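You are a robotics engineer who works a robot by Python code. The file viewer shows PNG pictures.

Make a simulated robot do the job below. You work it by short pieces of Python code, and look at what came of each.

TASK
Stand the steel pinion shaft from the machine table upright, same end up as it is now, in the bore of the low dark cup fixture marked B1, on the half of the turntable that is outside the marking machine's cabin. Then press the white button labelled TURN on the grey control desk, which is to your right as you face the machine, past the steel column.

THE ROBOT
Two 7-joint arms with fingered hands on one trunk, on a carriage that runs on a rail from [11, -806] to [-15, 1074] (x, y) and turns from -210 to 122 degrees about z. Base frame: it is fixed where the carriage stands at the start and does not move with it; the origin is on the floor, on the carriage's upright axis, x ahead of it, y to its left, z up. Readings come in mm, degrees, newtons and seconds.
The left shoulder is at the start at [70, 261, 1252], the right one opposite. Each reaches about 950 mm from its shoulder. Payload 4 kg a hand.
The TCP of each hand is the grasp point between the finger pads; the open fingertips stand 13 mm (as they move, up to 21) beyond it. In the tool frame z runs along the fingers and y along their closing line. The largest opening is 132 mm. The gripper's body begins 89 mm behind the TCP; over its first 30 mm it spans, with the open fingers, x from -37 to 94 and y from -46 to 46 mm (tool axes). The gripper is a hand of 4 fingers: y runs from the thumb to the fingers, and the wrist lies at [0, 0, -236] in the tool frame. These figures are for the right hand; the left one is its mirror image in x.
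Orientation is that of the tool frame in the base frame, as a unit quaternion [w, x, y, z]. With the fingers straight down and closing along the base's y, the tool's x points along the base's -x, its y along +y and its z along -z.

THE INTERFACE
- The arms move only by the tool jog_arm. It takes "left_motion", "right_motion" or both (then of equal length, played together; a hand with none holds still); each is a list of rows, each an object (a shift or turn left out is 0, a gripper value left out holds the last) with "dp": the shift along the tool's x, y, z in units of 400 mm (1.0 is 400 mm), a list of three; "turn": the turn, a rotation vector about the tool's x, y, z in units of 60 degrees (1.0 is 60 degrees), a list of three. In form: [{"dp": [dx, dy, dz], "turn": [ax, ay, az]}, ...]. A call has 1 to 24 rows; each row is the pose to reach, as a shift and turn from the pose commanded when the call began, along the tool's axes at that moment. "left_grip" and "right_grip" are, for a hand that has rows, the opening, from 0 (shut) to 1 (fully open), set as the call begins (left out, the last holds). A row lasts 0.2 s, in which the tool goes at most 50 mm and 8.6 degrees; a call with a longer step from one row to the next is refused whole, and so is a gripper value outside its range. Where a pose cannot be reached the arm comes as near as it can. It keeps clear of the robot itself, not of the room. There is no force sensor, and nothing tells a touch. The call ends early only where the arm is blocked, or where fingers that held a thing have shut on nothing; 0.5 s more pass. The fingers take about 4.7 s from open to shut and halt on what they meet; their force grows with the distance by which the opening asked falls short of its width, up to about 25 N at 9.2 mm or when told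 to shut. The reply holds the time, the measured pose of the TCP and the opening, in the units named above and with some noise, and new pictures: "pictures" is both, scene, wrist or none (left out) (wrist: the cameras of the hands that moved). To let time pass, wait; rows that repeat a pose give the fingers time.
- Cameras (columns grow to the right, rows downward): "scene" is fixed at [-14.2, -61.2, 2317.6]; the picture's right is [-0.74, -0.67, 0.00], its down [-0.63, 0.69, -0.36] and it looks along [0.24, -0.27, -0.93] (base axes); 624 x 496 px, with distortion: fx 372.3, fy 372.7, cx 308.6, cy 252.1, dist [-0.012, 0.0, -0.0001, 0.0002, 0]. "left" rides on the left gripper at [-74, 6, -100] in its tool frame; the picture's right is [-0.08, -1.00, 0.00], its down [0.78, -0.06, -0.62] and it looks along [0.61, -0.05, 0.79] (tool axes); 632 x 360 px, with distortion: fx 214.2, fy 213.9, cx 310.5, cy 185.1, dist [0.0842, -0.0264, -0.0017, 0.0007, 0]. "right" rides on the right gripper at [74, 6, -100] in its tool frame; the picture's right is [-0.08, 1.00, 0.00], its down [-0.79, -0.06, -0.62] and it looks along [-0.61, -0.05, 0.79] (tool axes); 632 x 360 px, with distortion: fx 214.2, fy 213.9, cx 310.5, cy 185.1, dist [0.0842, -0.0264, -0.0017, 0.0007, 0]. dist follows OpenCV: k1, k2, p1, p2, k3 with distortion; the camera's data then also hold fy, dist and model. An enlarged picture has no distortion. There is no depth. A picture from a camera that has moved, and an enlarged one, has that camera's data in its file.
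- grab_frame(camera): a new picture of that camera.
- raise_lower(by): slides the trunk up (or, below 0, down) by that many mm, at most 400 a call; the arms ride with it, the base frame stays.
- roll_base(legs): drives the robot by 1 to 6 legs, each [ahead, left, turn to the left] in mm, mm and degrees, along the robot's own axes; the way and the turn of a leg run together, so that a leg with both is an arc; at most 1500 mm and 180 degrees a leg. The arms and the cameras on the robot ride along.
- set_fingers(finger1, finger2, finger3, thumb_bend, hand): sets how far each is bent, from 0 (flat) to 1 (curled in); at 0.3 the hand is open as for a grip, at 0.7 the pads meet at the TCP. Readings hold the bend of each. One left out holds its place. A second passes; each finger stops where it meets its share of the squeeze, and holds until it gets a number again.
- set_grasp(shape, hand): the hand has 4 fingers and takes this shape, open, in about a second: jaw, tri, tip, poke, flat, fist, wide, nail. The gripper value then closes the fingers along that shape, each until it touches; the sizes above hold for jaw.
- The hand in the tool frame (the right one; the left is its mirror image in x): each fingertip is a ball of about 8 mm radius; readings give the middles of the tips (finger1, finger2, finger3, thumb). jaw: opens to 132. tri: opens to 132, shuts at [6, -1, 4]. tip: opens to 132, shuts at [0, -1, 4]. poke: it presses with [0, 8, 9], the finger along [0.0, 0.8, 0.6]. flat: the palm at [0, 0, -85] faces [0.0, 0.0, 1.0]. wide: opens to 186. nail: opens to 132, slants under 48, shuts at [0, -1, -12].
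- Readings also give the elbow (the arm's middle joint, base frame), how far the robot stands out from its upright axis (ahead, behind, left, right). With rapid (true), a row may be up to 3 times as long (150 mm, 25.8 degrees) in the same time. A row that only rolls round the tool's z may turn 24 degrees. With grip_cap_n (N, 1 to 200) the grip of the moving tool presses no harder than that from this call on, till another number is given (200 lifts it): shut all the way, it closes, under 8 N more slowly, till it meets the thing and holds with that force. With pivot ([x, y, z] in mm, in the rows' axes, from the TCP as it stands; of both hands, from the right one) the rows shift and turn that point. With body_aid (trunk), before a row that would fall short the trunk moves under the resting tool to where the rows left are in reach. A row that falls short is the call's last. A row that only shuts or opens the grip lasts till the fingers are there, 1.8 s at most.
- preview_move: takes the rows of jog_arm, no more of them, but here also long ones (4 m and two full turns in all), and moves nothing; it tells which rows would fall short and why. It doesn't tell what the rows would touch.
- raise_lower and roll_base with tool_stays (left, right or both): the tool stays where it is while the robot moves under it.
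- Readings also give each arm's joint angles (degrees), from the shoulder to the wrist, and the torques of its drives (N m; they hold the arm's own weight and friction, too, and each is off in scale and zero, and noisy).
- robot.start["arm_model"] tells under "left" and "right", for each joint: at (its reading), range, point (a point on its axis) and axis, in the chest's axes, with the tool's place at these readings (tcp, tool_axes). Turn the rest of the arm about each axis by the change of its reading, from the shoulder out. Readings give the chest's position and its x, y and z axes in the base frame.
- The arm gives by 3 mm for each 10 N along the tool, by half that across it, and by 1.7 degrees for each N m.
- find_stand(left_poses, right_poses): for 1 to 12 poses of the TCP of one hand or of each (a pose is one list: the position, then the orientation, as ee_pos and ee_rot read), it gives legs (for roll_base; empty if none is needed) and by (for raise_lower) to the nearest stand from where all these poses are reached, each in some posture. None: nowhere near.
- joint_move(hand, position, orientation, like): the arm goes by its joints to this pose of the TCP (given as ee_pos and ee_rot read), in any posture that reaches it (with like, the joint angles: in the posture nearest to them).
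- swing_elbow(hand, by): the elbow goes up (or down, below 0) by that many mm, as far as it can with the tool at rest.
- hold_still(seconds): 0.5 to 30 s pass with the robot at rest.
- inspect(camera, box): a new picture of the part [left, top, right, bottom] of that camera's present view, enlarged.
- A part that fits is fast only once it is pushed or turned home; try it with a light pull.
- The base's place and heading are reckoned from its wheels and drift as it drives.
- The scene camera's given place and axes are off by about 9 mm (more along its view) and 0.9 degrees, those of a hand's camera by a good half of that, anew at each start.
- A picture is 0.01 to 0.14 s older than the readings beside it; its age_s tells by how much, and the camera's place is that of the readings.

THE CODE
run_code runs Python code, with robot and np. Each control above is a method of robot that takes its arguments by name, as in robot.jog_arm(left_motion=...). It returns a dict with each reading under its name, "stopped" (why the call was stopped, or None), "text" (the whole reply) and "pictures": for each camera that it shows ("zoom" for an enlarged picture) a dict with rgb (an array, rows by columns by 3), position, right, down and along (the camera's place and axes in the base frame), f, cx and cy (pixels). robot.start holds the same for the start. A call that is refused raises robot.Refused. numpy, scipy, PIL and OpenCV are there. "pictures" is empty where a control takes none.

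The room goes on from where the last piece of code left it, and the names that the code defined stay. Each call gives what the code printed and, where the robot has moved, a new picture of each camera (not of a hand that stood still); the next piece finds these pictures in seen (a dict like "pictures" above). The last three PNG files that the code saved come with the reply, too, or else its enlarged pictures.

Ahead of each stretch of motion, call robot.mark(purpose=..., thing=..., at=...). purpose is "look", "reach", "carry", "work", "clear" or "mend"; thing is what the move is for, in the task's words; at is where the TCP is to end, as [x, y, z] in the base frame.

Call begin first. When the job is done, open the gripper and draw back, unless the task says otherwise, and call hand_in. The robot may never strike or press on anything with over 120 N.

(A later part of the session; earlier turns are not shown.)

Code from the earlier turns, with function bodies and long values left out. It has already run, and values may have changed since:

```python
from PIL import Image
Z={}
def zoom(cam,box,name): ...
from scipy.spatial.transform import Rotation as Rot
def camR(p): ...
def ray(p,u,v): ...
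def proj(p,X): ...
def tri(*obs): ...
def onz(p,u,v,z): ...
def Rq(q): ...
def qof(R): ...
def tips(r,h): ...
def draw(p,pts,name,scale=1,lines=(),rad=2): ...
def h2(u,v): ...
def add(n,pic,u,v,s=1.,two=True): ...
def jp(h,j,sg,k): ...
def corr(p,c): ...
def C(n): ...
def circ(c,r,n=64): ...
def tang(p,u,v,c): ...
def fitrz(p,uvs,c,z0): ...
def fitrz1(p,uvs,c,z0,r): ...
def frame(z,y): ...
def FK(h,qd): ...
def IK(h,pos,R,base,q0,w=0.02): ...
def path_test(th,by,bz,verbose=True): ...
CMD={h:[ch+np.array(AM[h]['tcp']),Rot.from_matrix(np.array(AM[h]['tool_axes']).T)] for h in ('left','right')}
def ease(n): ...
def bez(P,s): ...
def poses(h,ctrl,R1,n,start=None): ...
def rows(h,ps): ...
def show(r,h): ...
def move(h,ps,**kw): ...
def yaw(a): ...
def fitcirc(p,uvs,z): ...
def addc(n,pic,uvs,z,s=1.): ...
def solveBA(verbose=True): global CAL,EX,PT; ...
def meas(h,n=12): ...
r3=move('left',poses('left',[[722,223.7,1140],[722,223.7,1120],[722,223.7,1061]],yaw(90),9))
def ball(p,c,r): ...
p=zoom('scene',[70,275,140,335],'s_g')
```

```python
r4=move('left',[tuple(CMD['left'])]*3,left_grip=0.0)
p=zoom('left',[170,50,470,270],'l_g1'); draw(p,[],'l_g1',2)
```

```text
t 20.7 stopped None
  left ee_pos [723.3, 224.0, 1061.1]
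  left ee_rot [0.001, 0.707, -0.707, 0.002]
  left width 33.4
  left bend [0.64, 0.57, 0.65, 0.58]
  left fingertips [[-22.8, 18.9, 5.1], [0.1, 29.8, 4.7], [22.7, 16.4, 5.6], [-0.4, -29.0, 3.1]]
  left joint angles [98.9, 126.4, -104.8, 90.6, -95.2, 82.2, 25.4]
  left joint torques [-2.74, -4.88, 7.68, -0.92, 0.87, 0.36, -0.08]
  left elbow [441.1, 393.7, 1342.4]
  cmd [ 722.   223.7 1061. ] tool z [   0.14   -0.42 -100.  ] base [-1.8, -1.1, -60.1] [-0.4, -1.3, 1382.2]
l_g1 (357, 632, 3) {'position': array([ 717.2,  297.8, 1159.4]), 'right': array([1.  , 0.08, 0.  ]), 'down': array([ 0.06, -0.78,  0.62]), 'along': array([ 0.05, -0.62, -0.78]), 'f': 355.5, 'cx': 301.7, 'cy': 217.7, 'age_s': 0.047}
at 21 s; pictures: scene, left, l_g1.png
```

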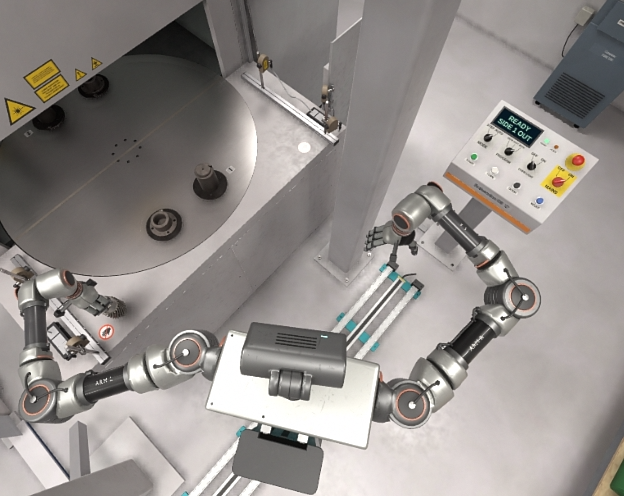

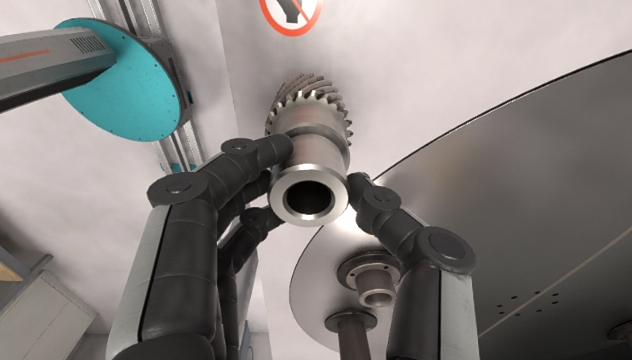

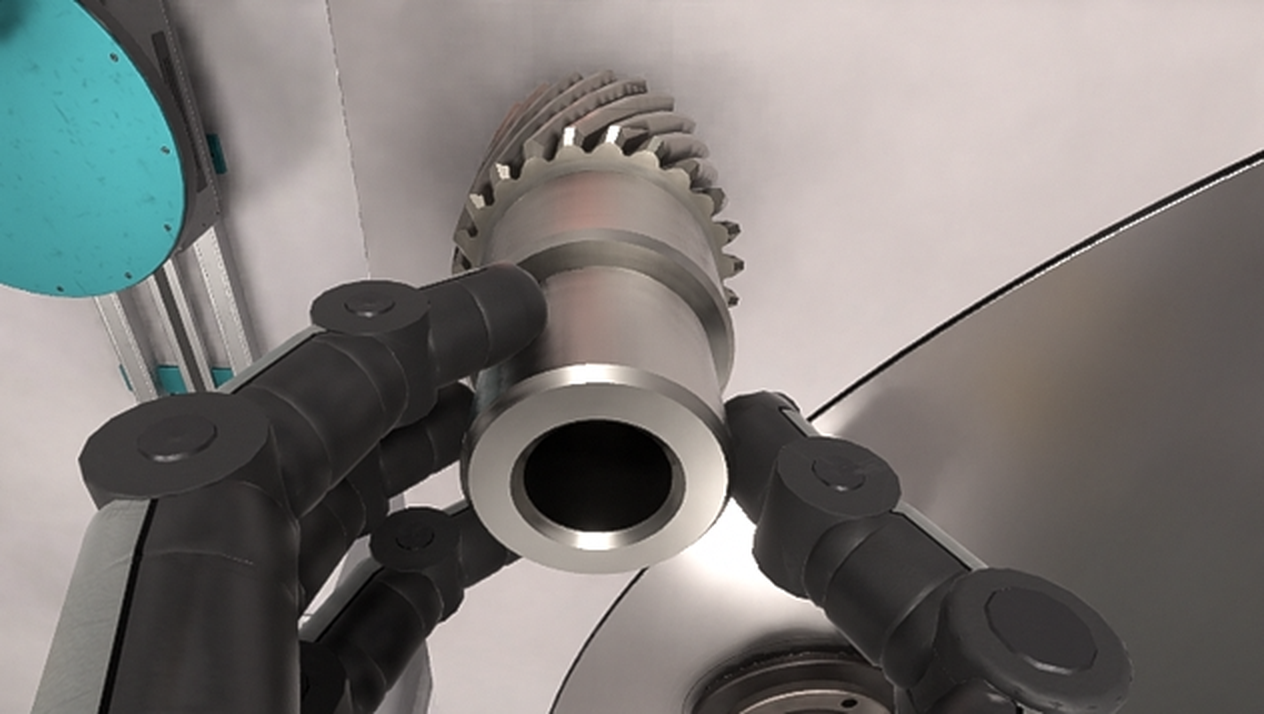

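```python
robot.mark(purpose='carry',thing='steel pinion shaft',at=[882.5,-125,1081])
r5=move('left',poses('left',[[722,223.7,1083]],None,5))
p=zoom('left',[170,50,470,270],'l_g2'); draw(p,[],'l_g2',2)
p=zoom('scene',[70,275,140,335],'s_g2'); draw(p,[],'s_g2',2)
```

```text
t 22.0 stopped None
  left ee_pos [723.8, 224.7, 1074.9]
  left ee_rot [-0.003, -0.707, 0.707, -0.001]
  left width 31.1
  left bend [0.63, 0.57, 0.66, 0.59]
  left fingertips [[-22.8, 18.6, 5.3], [0.1, 29.8, 4.7], [23.0, 14.9, 5.3], [-0.1, -27.2, 3.9]]
  left joint angles [97.4, 126.7, -102.0, 91.0, -94.3, 83.9, 25.2]
  left joint torques [-1.69, -5.5, 14.31, -0.94, 1.65, 0.12, -0.03]
  left elbow [437.8, 395.6, 1348.5]
  cmd [ 722.   223.7 1083. ] tool z [  -0.28   -0.57 -100.  ] base [-1.8, -1.1, -60.1] [3.0, 0.4, 1382.4]
l_g2 (357, 632, 3) {'position': array([ 719.1,  299.3, 1175.4]), 'right': array([ 1.  ,  0.08, -0.  ]), 'down': array([ 0.06, -0.78,  0.62]), 'along': array([ 0.05, -0.62, -0.78]), 'f': 355.5, 'cx': 301.7, 'cy': 217.7, 'age_s': 0.048}
s_g2 (497, 624, 3) {'position': array([ -14.2,  -61.2, 2317.6]), 'right': array([-0.74, -0.67,  0.  ]), 'down': array([-0.63,  0.69, -0.36]), 'along': array([ 0.24, -0.27, -0.93]), 'f': 3063.2, 'cx': 1995.1, 'cy': -188.7, 'age_s': 0.036}
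at 22 s; pictures: scene, left, l_g2.png, s_g2.png
```

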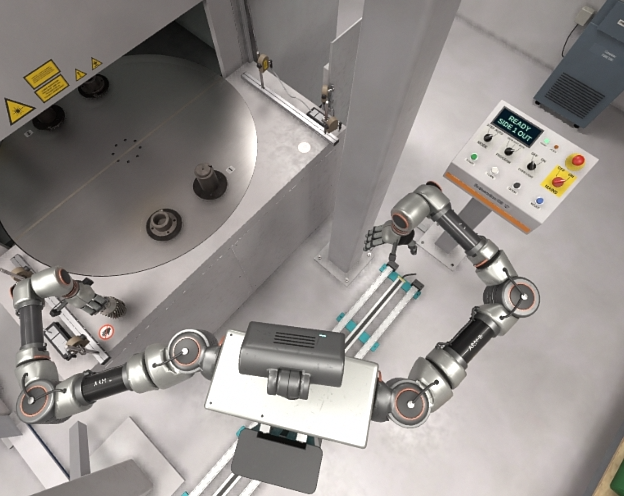

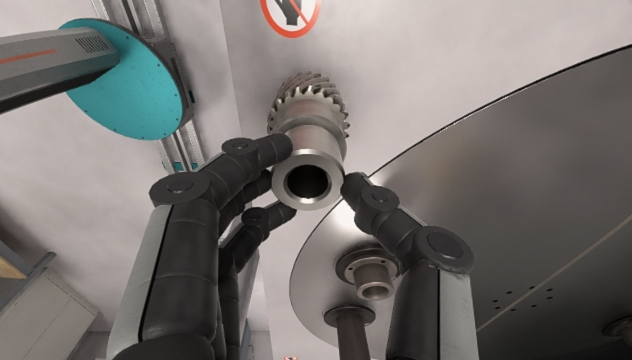

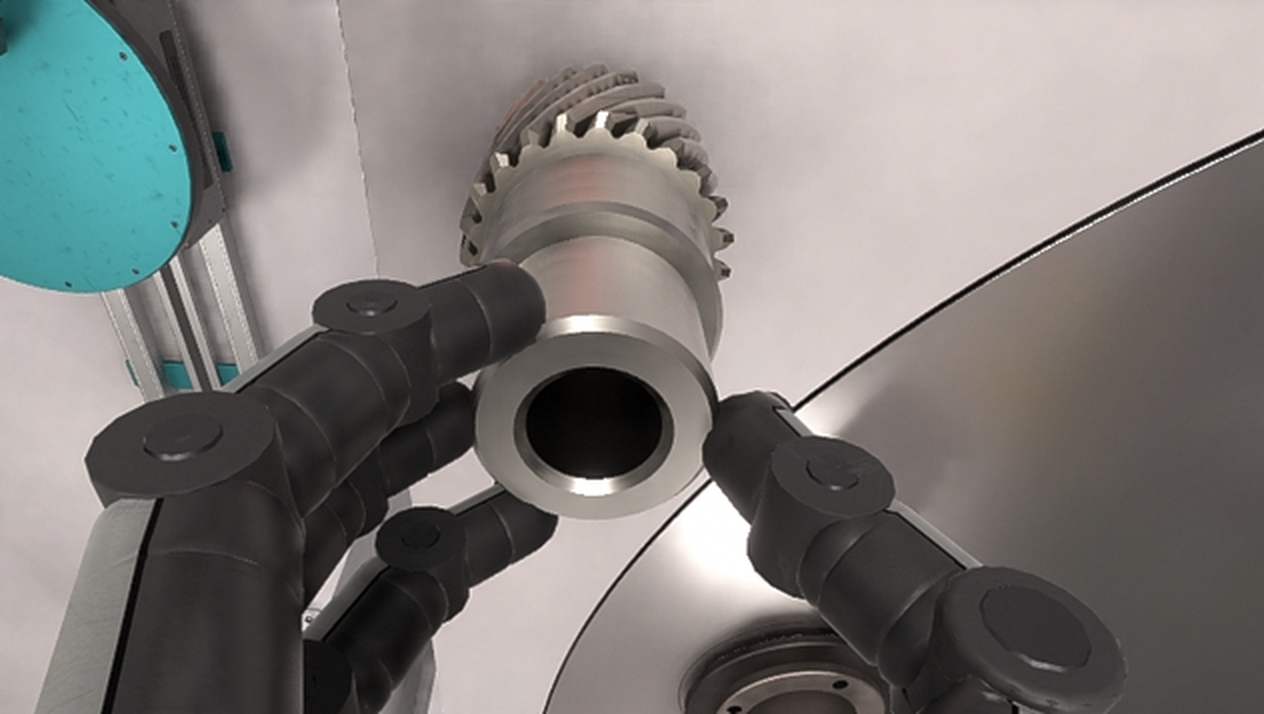

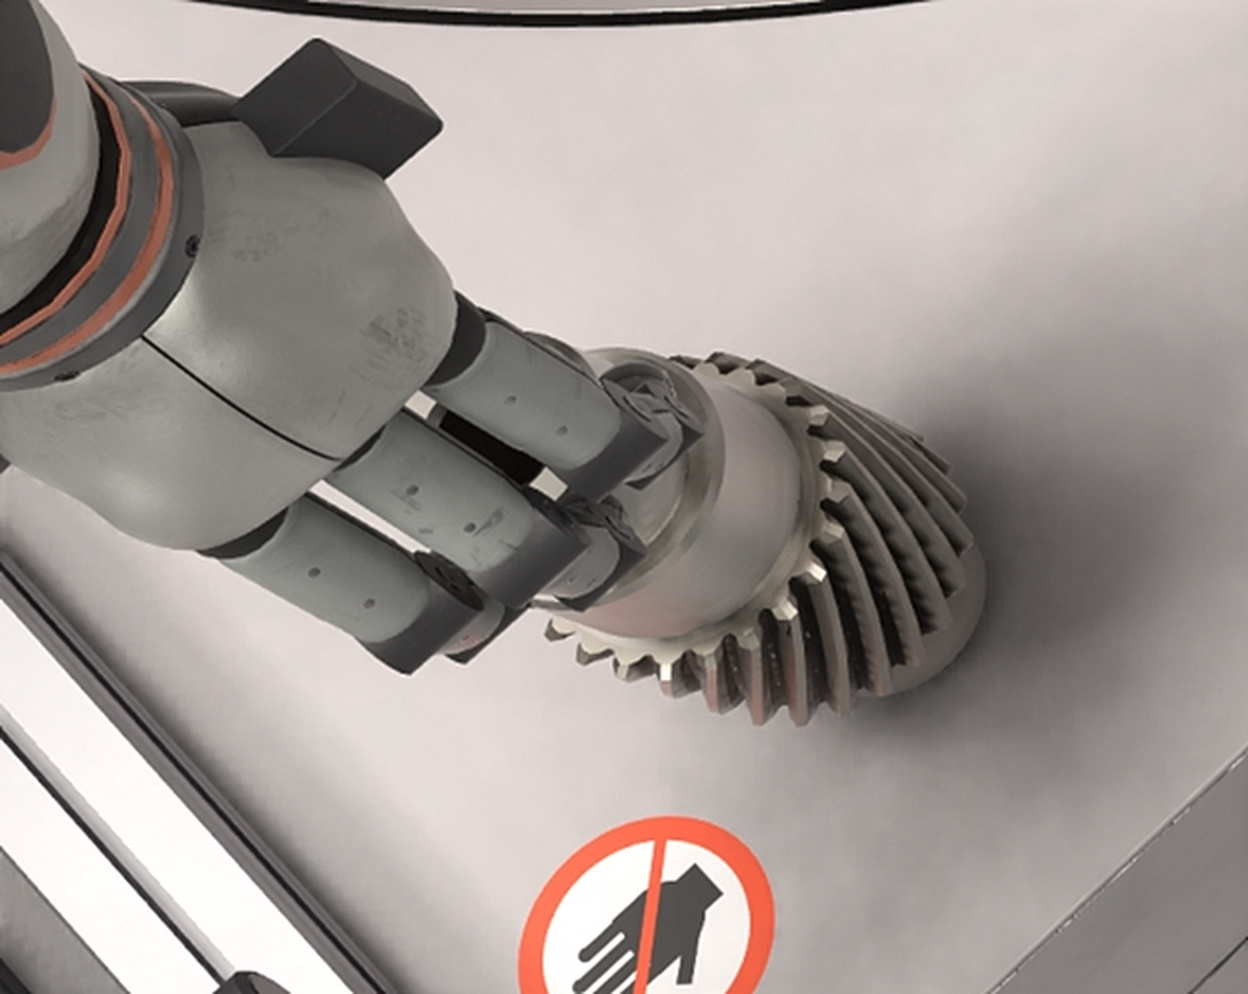

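```python
def jac(h,qd):
    p,R,P=FK(h,qd);J=np.zeros((6,7))
    for j in range(7):
        q2=np.array(qd,float);q2[j]+=.01;p2,R2,_=FK(h,q2)
        J[:3,j]=(p2-p)/1000/np.radians(.01);J[3:,j]=Rot.from_matrix(R2@R.T).as_rotvec()/np.radians(.01)
    return J
J=jac('left',r5['left_joint angles']);print(J[2]*10)
for a in (r3,r4):
    dt=np.array(r5['left_joint torques'])-a['left_joint torques'];print(dt,np.linalg.lstsq(J[:3].T,dt,rcond=None)[0])
p=zoom('left',[250,145,370,217],'l_top4'); draw(p,[],'l_top4',2)
p=zoom('scene',[86,286,136,326],'s_shaft4'); draw(p,[],'s_shaft4',2)
a=Z['s_shaft2']['rgb'].mean(2);b=Z['s_shaft4']['rgb'].mean(2)
Image.fromarray(np.dstack([a,b,b]).astype(np.uint8)).resize((1248,994)).save('diff.png')
```

```text
[ 0.94 -0.61  3.58  0.3   0.65 -0.01 -0.  ]
[ 1.32 -0.97  6.02 -0.29  0.95  0.14 -0.02] [-0.43  1.35 16.43]
[ 1.05 -0.62  6.63 -0.02  0.78 -0.24  0.05] [-0.98  1.58 18.07]
l_top4 (357, 632, 3) {'position': array([ 719.1,  299.3, 1175.4]), 'right': array([ 1.  ,  0.08, -0.  ]), 'down': array([ 0.06, -0.78,  0.62]), 'along': array([ 0.05, -0.62, -0.78]), 'f': 1065.7, 'cx': 318.5, 'cy': 198.8, 'age_s': 0.048}
s_shaft4 (497, 624, 3) {'position': array([ -14.2,  -61.2, 2317.6]), 'right': array([-0.74, -0.67,  0.  ]), 'down': array([-0.63,  0.69, -0.36]), 'along': array([ 0.24, -0.27, -0.93]), 'f': 4584.6, 'cx': 2755.8, 'cy': -418.3, 'age_s': 0.036}
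at 22 s; pictures: l_top4.png, s_shaft4.png, diff.png
```

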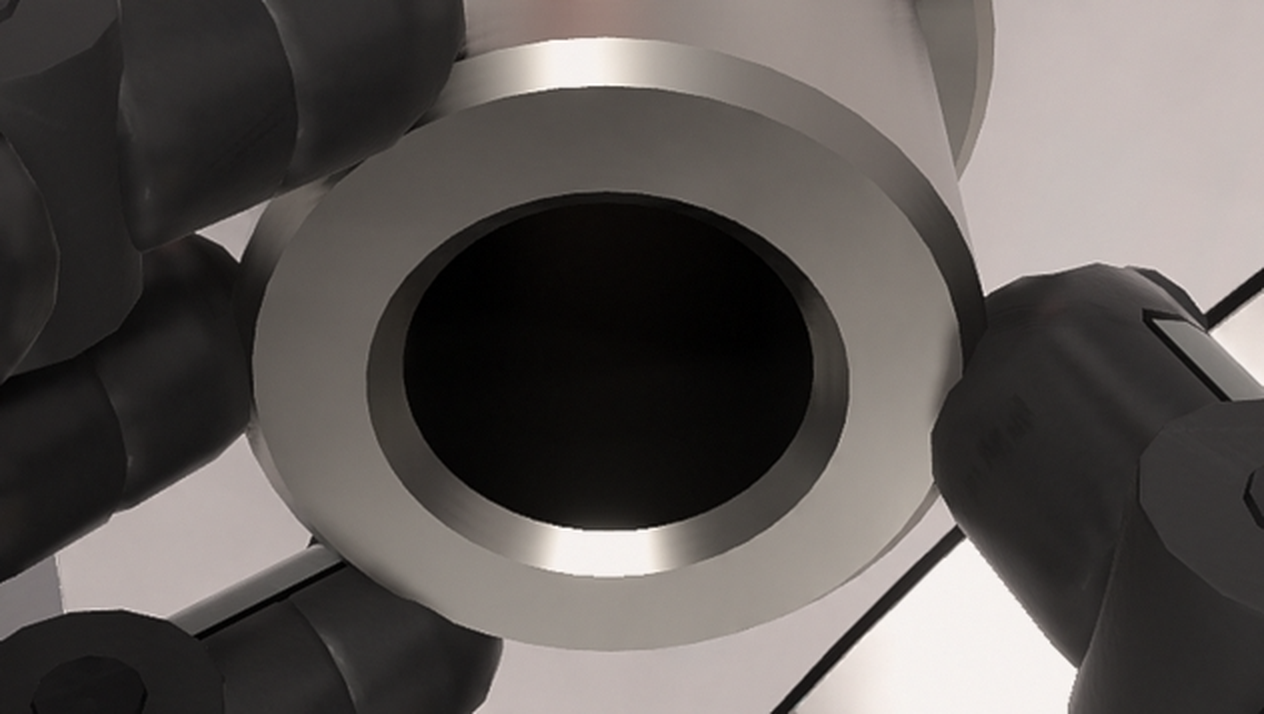

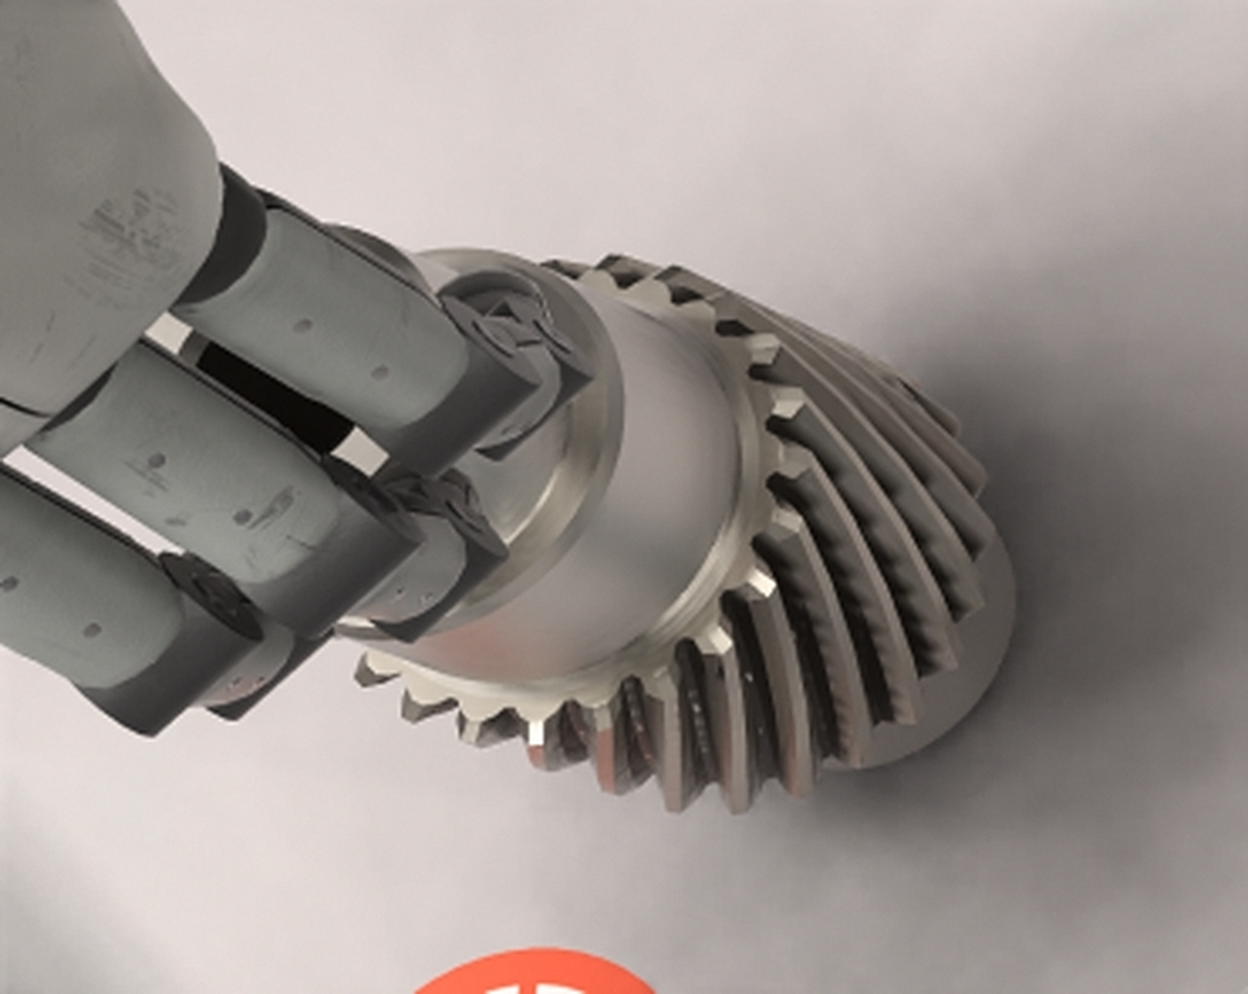

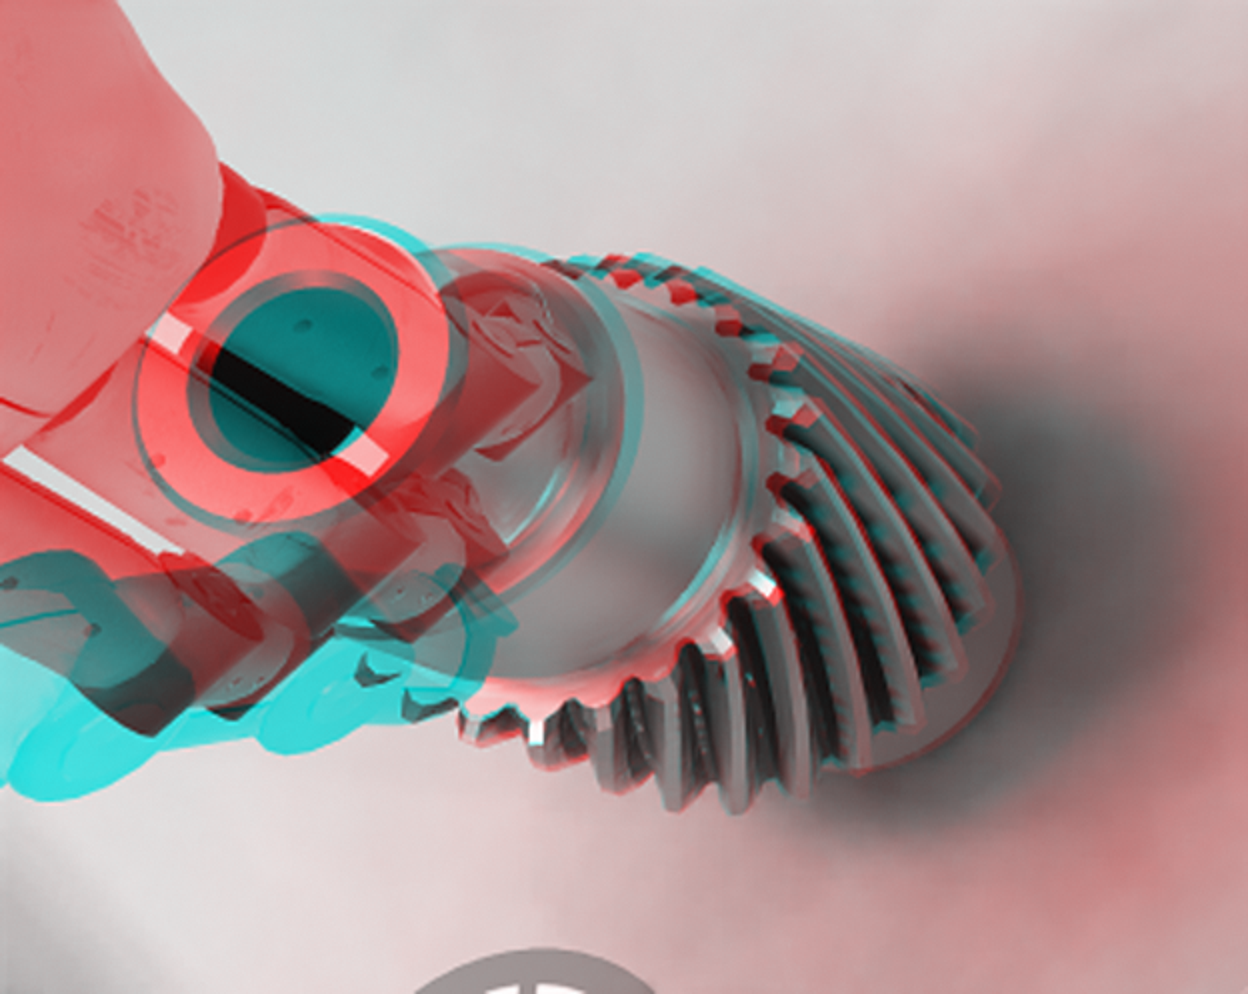

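```python
def toolcam(name,r,h):
    p=dict(C(name));R=Rq(r[h+'_ee_rot']).inv()
    p['position']=R.apply(p['position']-np.array(r[h+'_ee_pos']))
    for k in('right','down','along'):p[k]=R.apply(p[k])
    return p
def onx(p,u,v,x):
    o,d=ray(p,*h2(u,v));return o+d*(x-o[0])/d[0]
for n,r,uv in [('l_g0',r3,[(155,314),(5,470)]),('l_g1',r4,[(369,307),(177,441)])]:
    print(n,[onx(toolcam(n,r,'left'),*a,-33) for a in uv])
for n,r,uv in [('l_g0',r3,[(966,488),(1117,665)]),('l_g1',r4,[(838,475),(1031,640)])]:
    print(n,'thumb',[onx(toolcam(n,r,'left'),*a,-11) for a in uv])
print(FK('left',r5['left_joint angles'])[0]-FK('left',r4['left_joint angles'])[0])
robot.mark(purpose='mend',thing='steel pinion shaft',at=[722,224,1075])
a=np.array([722,223.7,1075.]);R_=CMD['left'][1]
r6=move('left',[(a+[0,0,3],R_),(a,R_),(a,R_)],left_grip=1.0)
p=zoom('scene',[86,286,136,326],'s_shaft5'); draw(p,[],'s_shaft5',2)
p=zoom('left',[170,50,470,270],'l_g3'); draw(p,[],'l_g3',2)
```

```text
l_g0 [array([-33.  ,  56.48, -27.06]), array([-33.  ,  55.61, -55.89])]
l_g1 [array([-33.  ,  32.27, -21.73]), array([-33.  ,  43.16, -50.5 ])]
l_g0 thumb [array([-11.  , -54.33, -24.91]), array([-11.  , -59.95, -55.2 ])]
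l_g1 thumb [array([-11.  , -35.01, -23.71]), array([-11.  , -50.92, -52.29])]
[-2.52  0.61 15.86]
t 23.1 stopped None
  left ee_pos [722.7, 224.4, 1073.8]
  left ee_rot [-0.001, -0.707, 0.708, -0.003]
  left width 56.7
  left bend [0.54, 0.5, 0.55, 0.52]
  left fingertips [[-23.2, 33.9, 6.2], [0.2, 40.0, 5.8], [22.6, 32.4, 5.1], [0.0, -39.1, 4.1]]
  left joint angles [97.4, 126.6, -102.4, 91.1, -94.4, 83.4, 25.5]
  left joint torques [-3.0, -4.03, 7.92, -0.95, 0.79, 0.02, -0.06]
  left elbow [438.3, 394.9, 1349.6]
  cmd [ 722.   223.7 1075. ] tool z [   0.28   -0.57 -100.  ] base [-1.8, -1.1, -60.1] [0.2, -0.5, 1381.2]
s_shaft5 (497, 624, 3) {'position': array([ -14.2,  -61.2, 2317.6]), 'right': array([-0.74, -0.67,  0.  ]), 'down': array([-0.63,  0.69, -0.36]), 'along': array([ 0.24, -0.27, -0.93]), 'f': 4584.6, 'cx': 2755.8, 'cy': -418.3, 'age_s': 0.021}
l_g3 (357, 632, 3) {'position': array([ 716. ,  297.7, 1174.2]), 'right': array([1.  , 0.08, 0.  ]), 'down': array([ 0.06, -0.78,  0.62]), 'along': array([ 0.05, -0.62, -0.78]), 'f': 355.5, 'cx': 301.7, 'cy': 217.7, 'age_s': 0.034}
at 24 s; pictures: scene, left, s_shaft5.png, l_g3.png
```

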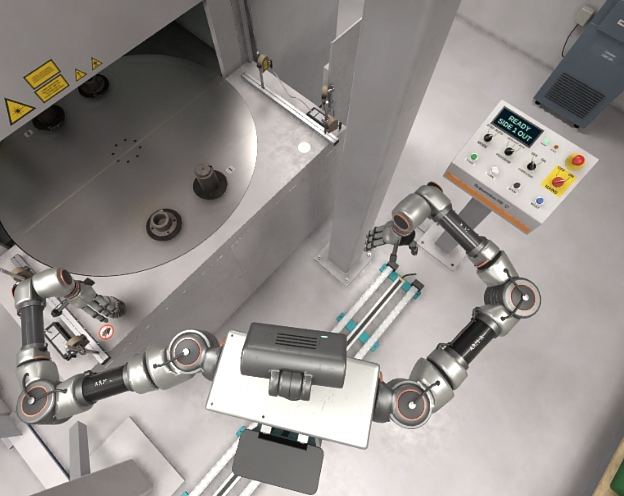

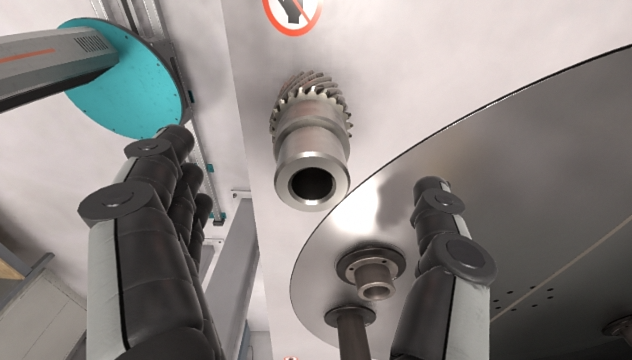

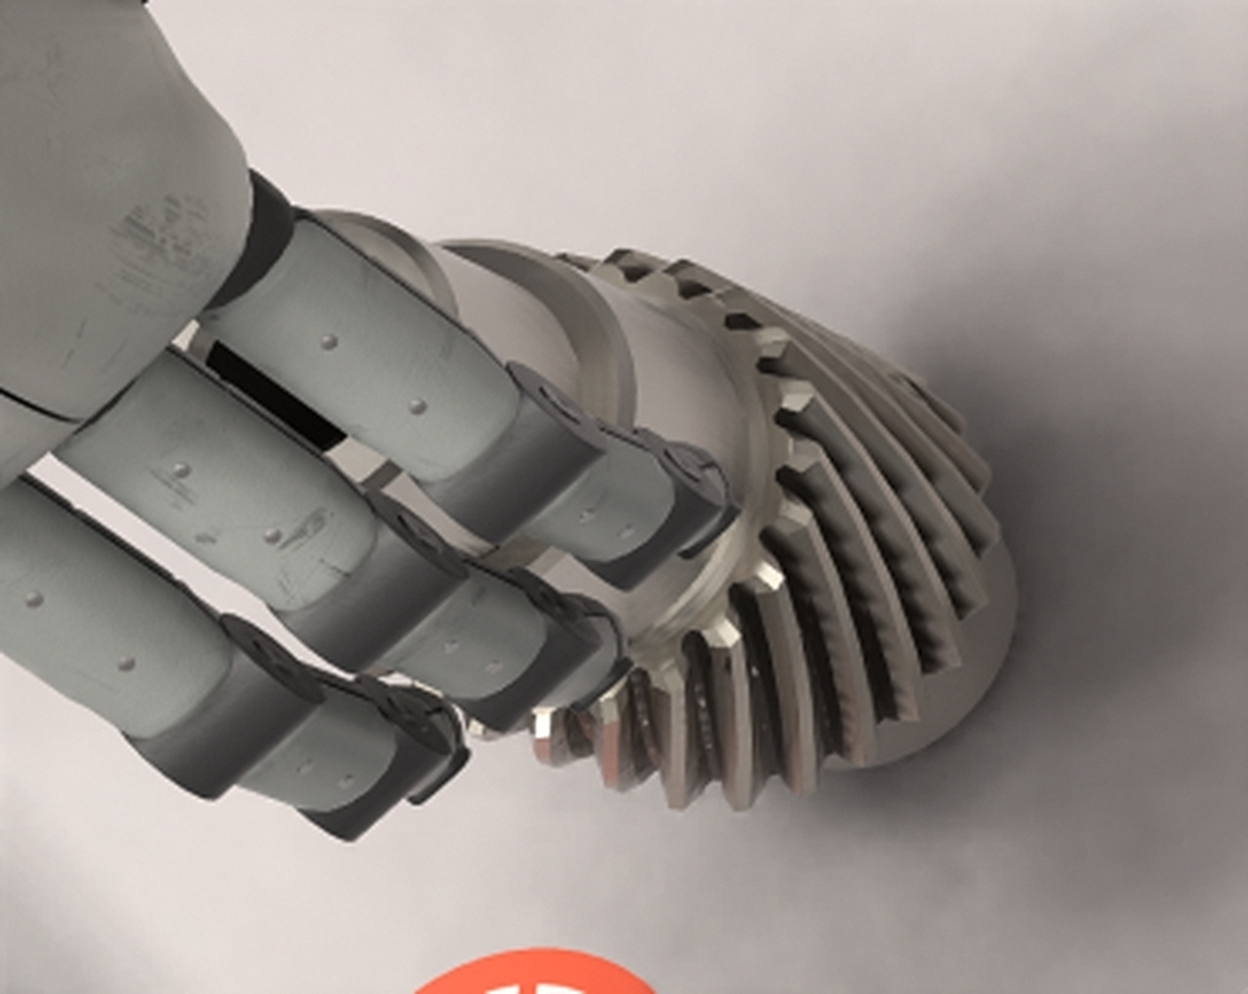

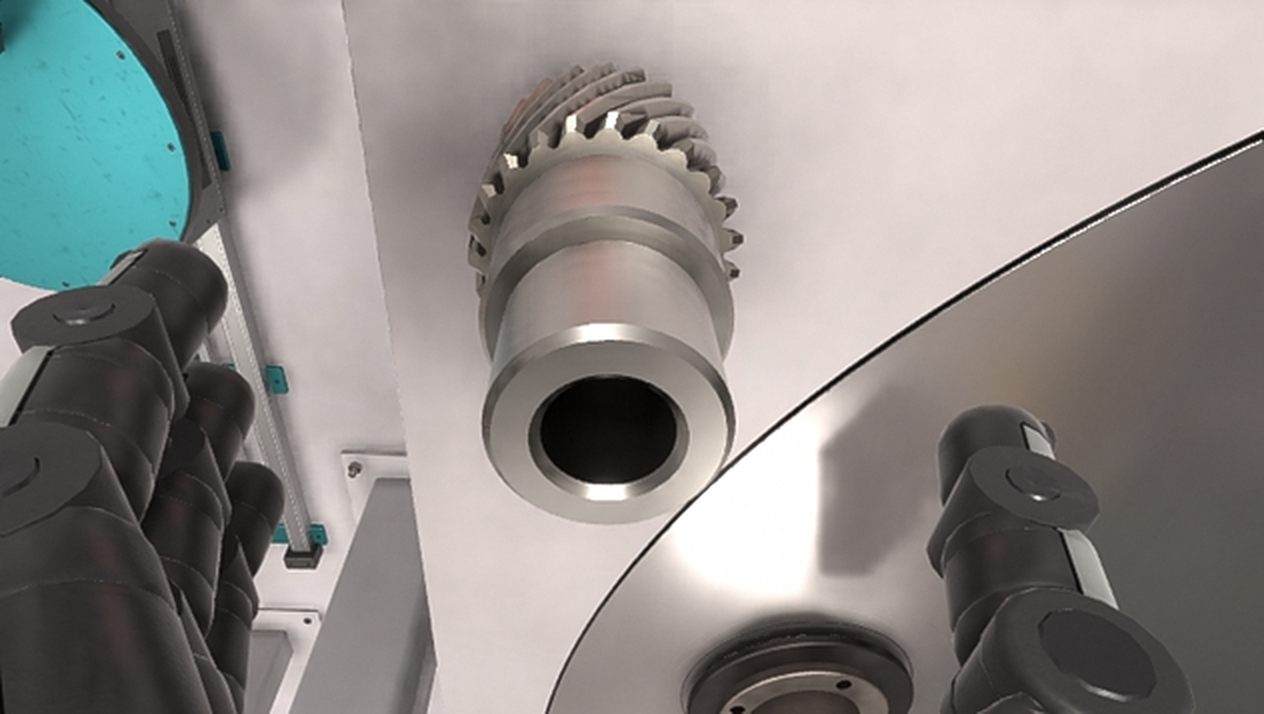

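```python
def seg(a,b,r,n=5): return [(np.array(a,float)+(np.array(b,float)-a)*t,r) for t in np.linspace(0,1,n)]
def handpts(h,open_=True):
    m=-1 if h=='left' else 1;S=[]
    for x in(-23,0,23): S+=seg([x,32,-95],[x,62,-55],12)+seg([x,62,-55],[x,74,4],11)
    S+=seg([0,-32,-95],[0,-66,-55],13)+seg([0,-66,-55],[0,-76,4],11)
    for x in(-22,22):
        for y in(-28,28): S+=seg([x,y,-105],[x,y,-125],18,2)
    S+=seg([0,0,-140],[0,0,-190],42,3)+[(np.array([0,0,-236.]),65)]+seg([m*35,6,-130],[m*80,6,-110],18)
    return np.array([s[0] for s in S]),np.array([s[1] for s in S])
def dcyl(P,c,r,z0,z1):
    a=np.linalg.norm(P[:,:2]-c,axis=1)-r;b=np.maximum(z0-P[:,2],P[:,2]-z1)
    return np.where((a>0)&(b>0),np.hypot(a,b),np.maximum(a,b))
def dbox(P,lo,hi):
    q=np.maximum(np.array(lo)-P,P-np.array(hi));return np.linalg.norm(np.maximum(q,0),axis=1)+np.minimum(q.max(1),0)
SH=np.array([723.6,224.0])
def clear(h,p,R):
    H,r=handpts(h);P=p+R.apply(H)
    return dict(shaft=min((dcyl(P,SH,a,b,c)-r).min() for a,b,c in[(23,905,1080),(28.5,1000,1043),(36.5,940,1005)]).round(),
      post=(dcyl(P,[648,373],8,905,1125)-r).min().round(),sens=(dbox(P,[630,333,1000],[705,410,1085])-r).min().round(),
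      prof=(dbox(P,[605,350,905],[1200,392,935])-r).min().round(),table=(dbox(P,[636,-900,0],[1900,520,909])-r).min().round())
def side(a,pitch=0): return Rot.from_euler('z',a,degrees=True)*Rot.from_euler('y',pitch,degrees=True)*frame([1,0,0],[0,1,0])
ps=poses('left',[[722,215,1165],[640,195,1160],[615,205,1050],[635,224,975]],side(0),24)
for p,R in ps: print(p.round(),clear('left',p,R))
pv=robot.preview_move(left_motion=rows('left',ps));print(pv['text'])
pv=robot.preview_move(left_motion=rows('left',ps[1::2]+[(np.array(w),side(a)) for w,a in[([680,224,956],0),([771,224,956],0),([771,224,1040],0),([850,50,1040],-10),([927,-141,1040],-20),([927,-141,975],-20)]]));print(pv['text'])
```

```text
[ 722.  223. 1080.] {'shaft': np.float64(39.0), 'post': np.float64(94.0), 'sens': np.float64(74.0), 'prof': np.float64(162.0), 'table': np.float64(154.0)}
[ 722.  223. 1086.] {'shaft': np.float64(40.0), 'post': np.float64(101.0), 'sens': np.float64(72.0), 'prof': np.float64(165.0), 'table': np.float64(157.0)}
[ 721.  222. 1093.] {'shaft': np.float64(42.0), 'post': np.float64(103.0), 'sens': np.float64(71.0), 'prof': np.float64(169.0), 'table': np.float64(161.0)}
[ 719.  220. 1102.] {'shaft': np.float64(44.0), 'post': np.float64(101.0), 'sens': np.float64(69.0), 'prof': np.float64(174.0), 'table': np.float64(166.0)}
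[ 715.  219. 1112.] {'shaft': np.float64(48.0), 'post': np.float64(99.0), 'sens': np.float64(68.0), 'prof': np.float64(179.0), 'table': np.float64(172.0)}
[ 709.  216. 1121.] {'shaft': np.float64(54.0), 'post': np.float64(97.0), 'sens': np.float64(68.0), 'prof': np.float64(185.0), 'table': np.float64(177.0)}
[ 701.  213. 1129.] {'shaft': np.float64(61.0), 'post': np.float64(96.0), 'sens': np.float64(69.0), 'prof': np.float64(191.0), 'table': np.float64(181.0)}
[ 689.  211. 1132.] {'shaft': np.float64(64.0), 'post': np.float64(95.0), 'sens': np.float64(69.0), 'prof': np.float64(192.0), 'table': np.float64(181.0)}
[ 676.  208. 1130.] {'shaft': np.float64(64.0), 'post': np.float64(95.0), 'sens': np.float64(66.0), 'prof': np.float64(189.0), 'table': np.float64(176.0)}
[ 664.  207. 1122.] {'shaft': np.float64(60.0), 'post': np.float64(94.0), 'sens': np.float64(62.0), 'prof': np.float64(180.0), 'table': np.float64(167.0)}
[ 655.  206. 1112.] {'shaft': np.float64(56.0), 'post': np.float64(92.0), 'sens': np.float64(58.0), 'prof': np.float64(167.0), 'table': np.float64(156.0)}
[ 647.  206. 1100.] {'shaft': np.float64(53.0), 'post': np.float64(90.0), 'sens': np.float64(54.0), 'prof': np.float64(153.0), 'table': np.float64(143.0)}
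[ 641.  206. 1087.] {'shaft': np.float64(53.0), 'post': np.float64(87.0), 'sens': np.float64(51.0), 'prof': np.float64(138.0), 'table': np.float64(130.0)}
[ 636.  207. 1074.] {'shaft': np.float64(55.0), 'post': np.float64(83.0), 'sens': np.float64(47.0), 'prof': np.float64(124.0), 'table': np.float64(117.0)}
[ 633.  209. 1060.] {'shaft': np.float64(60.0), 'post': np.float64(79.0), 'sens': np.float64(43.0), 'prof': np.float64(110.0), 'table': np.float64(104.0)}
[ 631.  210. 1047.] {'shaft': np.float64(64.0), 'post': np.float64(75.0), 'sens': np.float64(39.0), 'prof': np.float64(97.0), 'table': np.float64(92.0)}
[ 630.  212. 1034.] {'shaft': np.float64(66.0), 'post': np.float64(72.0), 'sens': np.float64(36.0), 'prof': np.float64(86.0), 'table': np.float64(80.0)}
[ 629.  214. 1023.] {'shaft': np.float64(67.0), 'post': np.float64(68.0), 'sens': np.float64(33.0), 'prof': np.float64(76.0), 'table': np.float64(69.0)}
[ 629.  216. 1011.] {'shaft': np.float64(66.0), 'post': np.float64(65.0), 'sens': np.float64(30.0), 'prof': np.float64(67.0), 'table': np.float64(60.0)}
[ 630.  218. 1001.] {'shaft': np.float64(65.0), 'post': np.float64(62.0), 'sens': np.float64(28.0), 'prof': np.float64(60.0), 'table': np.float64(51.0)}
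[631. 220. 993.] {'shaft': np.float64(66.0), 'post': np.float64(60.0), 'sens': np.float64(26.0), 'prof': np.float64(54.0), 'table': np.float64(44.0)}
[633. 222. 985.] {'shaft': np.float64(67.0), 'post': np.float64(59.0), 'sens': np.float64(25.0), 'prof': np.float64(49.0), 'table': np.float64(39.0)}
[634. 223. 979.] {'shaft': np.float64(66.0), 'post': np.float64(57.0), 'sens': np.float64(25.0), 'prof': np.float64(46.0), 'table': np.float64(35.0)}
[635. 224. 975.] {'shaft': np.float64(65.0), 'post': np.float64(57.0), 'sens': np.float64(24.0), 'prof': np.float64(44.0), 'table': np.float64(32.0)}
left hand would fall short: row 13, 16, 17, 18, 19, 20, 21, 22, 23, 24 (row 13: joint 4 at its end (1 is at the shoulder); short by 4.0 mm and 2.0 degrees; another posture of the arm reaches the last pose; with body_aid the robot looks for a place from which the rows are in reach)
left fingertips at the last pose, as now bent (base frame): [[640.0, 295.0, 998.0], [641.0, 296.0, 975.0], [640.0, 295.0, 952.0], [639.0, 150.0, 975.0]]
left hand would fall short: row 7, 8, 9, 10, 11, 12, 13, 14, 15, 16, 17, 18 (row 7: joint 4 at its end (1 is at the shoulder); short by 18.0 mm and 9.0 degrees; another posture of the arm reaches the last pose; with body_aid the robot looks for a place from which the rows are in reach)
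left fingertips at the last pose, as now bent (base frame): [[955.0, -77.0, 998.0], [957.0, -76.0, 975.0], [955.0, -77.0, 952.0], [904.0, -212.0, 975.0]]
at 24 s; pictures: scene
```

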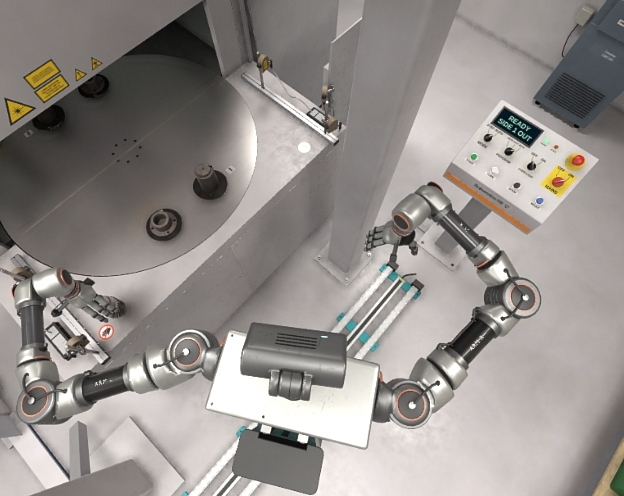

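```python
def sm(t): t=np.clip(t,0,1);return 0.4*t+0.6*(3*t*t-2*t**3)
def swing(end,yend=0,n=24,ty=0.75,tp=0.1):
    P=poses('left',[[722,224,1100],[end[0]+5,224,1080],end],None,n);out=[]
    for i,(p,_) in enumerate(P):
        t=(i+1)/n
        R=Rot.from_euler('z',yend*sm(t),degrees=True)*Rot.from_euler('y',-90*sm((t-tp)/(1-tp)),degrees=True)*yaw(90*(1-sm(t/ty)))
        out.append((p,R))
    return out
def steps(h,ps):
    q=[tuple(CMD[h])]+list(ps)
    return max(np.linalg.norm(a[0]-b[0]) for a,b in zip(q,q[1:])),max(np.degrees((a[1].inv()*b[1]).magnitude()) for a,b in zip(q,q[1:]))
ps=swing([690,224,972])
print(steps('left',ps))
cl=[clear('left',p,R) for p,R in ps];print({k:min(c[k] for c in cl) for k in cl[0]})
pv=robot.preview_move(left_motion=rows('left',ps));print(pv['text'])
rest=[(np.array(w),side(a)) for w,a in[([710,224,956],0),([771,224,956],0),([771,224,1040],0),([850,50,1040],-10),([927,-141,1040],-20),([927,-141,975],-20)]]
pv=robot.preview_move(left_motion=rows('left',ps[1::2]+rest));print(pv['text'])
q0=np.array(r6['left_joint angles'])
for p,R in ps[1::2]+rest:
    q0,e,P=IK('left',p,R,(0,0,-60.1,1382),q0);print(p.round(),q0.round(),round(e,1),P[3].round())
```

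```text
(np.float64(7.193359984141923), np.float64(8.20867573097034))
{'shaft': np.float64(23.0), 'post': np.float64(63.0), 'sens': np.float64(21.0), 'prof': np.float64(43.0), 'table': np.float64(28.0)}
every row is in reach
left fingertips at the last pose, as now bent (base frame): [[695.0, 295.0, 995.0], [696.0, 296.0, 972.0], [695.0, 295.0, 949.0], [694.0, 150.0, 972.0]]
every row is in reach
left fingertips at the last pose, as now bent (base frame): [[955.0, -77.0, 998.0], [957.0, -76.0, 975.0], [955.0, -77.0, 952.0], [904.0, -212.0, 975.0]]
[ 721.  224. 1080.] [  97.  126. -101.   91.  -94.   84.   20.] 0.0 [ 440.  396. 1352.]
[ 716.  224. 1084.] [  96.  129. -100.   96.  -96.   82.   13.] 0.0 [ 424.  405. 1353.]
[ 709.  224. 1075.] [  97.  133. -101.  102. -101.   76.    5.] 0.0 [ 399.  415. 1349.]
[ 704.  224. 1064.] [  96.  138. -104.  109. -108.   67.   -4.] 0.0 [ 371.  425. 1346.]
[ 700.  224. 1051.] [  96.  142. -107.  115. -119.   58.  -10.] 0.0 [ 343.  432. 1343.]
[ 697.  224. 1037.] [  98.  147. -113.  121. -135.   50.  -13.] 0.0 [ 315.  436. 1329.]
[ 695.  224. 1023.] [  96.  147. -120.  126. -160.   44.   -3.] 0.0 [ 310.  437. 1336.]
[ 693.  224. 1009.] [  99.  147. -121.  124. -164.   41.  -11.] 44.0 [ 311.  435. 1321.]
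[692. 224. 997.] [ 101.  147. -121.  120. -164.   37.  -20.] 92.0 [ 313.  432. 1307.]
[691. 224. 986.] [ 104.  147. -122.  115. -164.   30.  -24.] 132.8 [ 314.  429. 1292.]
[690. 224. 977.] [ 108.  147. -124.  108. -164.   20.  -28.] 163.8 [ 317.  423. 1275.]
[690. 224. 972.] [ 112.  147. -127.   97. -164.    4.  -34.] 182.4 [ 321.  414. 1250.]
[710 224 956] [ 112.  147. -147.   89.  -97.  -37. -102.] 99.4 [ 314.  413. 1245.]
[771 224 956] [ 123.  147. -147.   80. -101.  -35. -103.] 65.1 [ 331.  384. 1193.]
[ 771  224 1040] [ 114.  147. -147.   97.  -77.  -44. -124.] 25.9 [ 317.  408. 1234.]
[ 850   50 1040] [ 144.  147. -147.   87.  -92.  -22. -130.] 38.0 [ 371.  315. 1122.]
[ 927 -141 1040] [ 170.  147. -147.   84. -164.    6.  -73.] 53.4 [ 436.  201. 1079.]
[ 927 -141  975] [ 170.  147. -147.   79. -164.    4.  -73.] 73.9 [ 436.  201. 1079.]
at 24 s; pictures: scene
```

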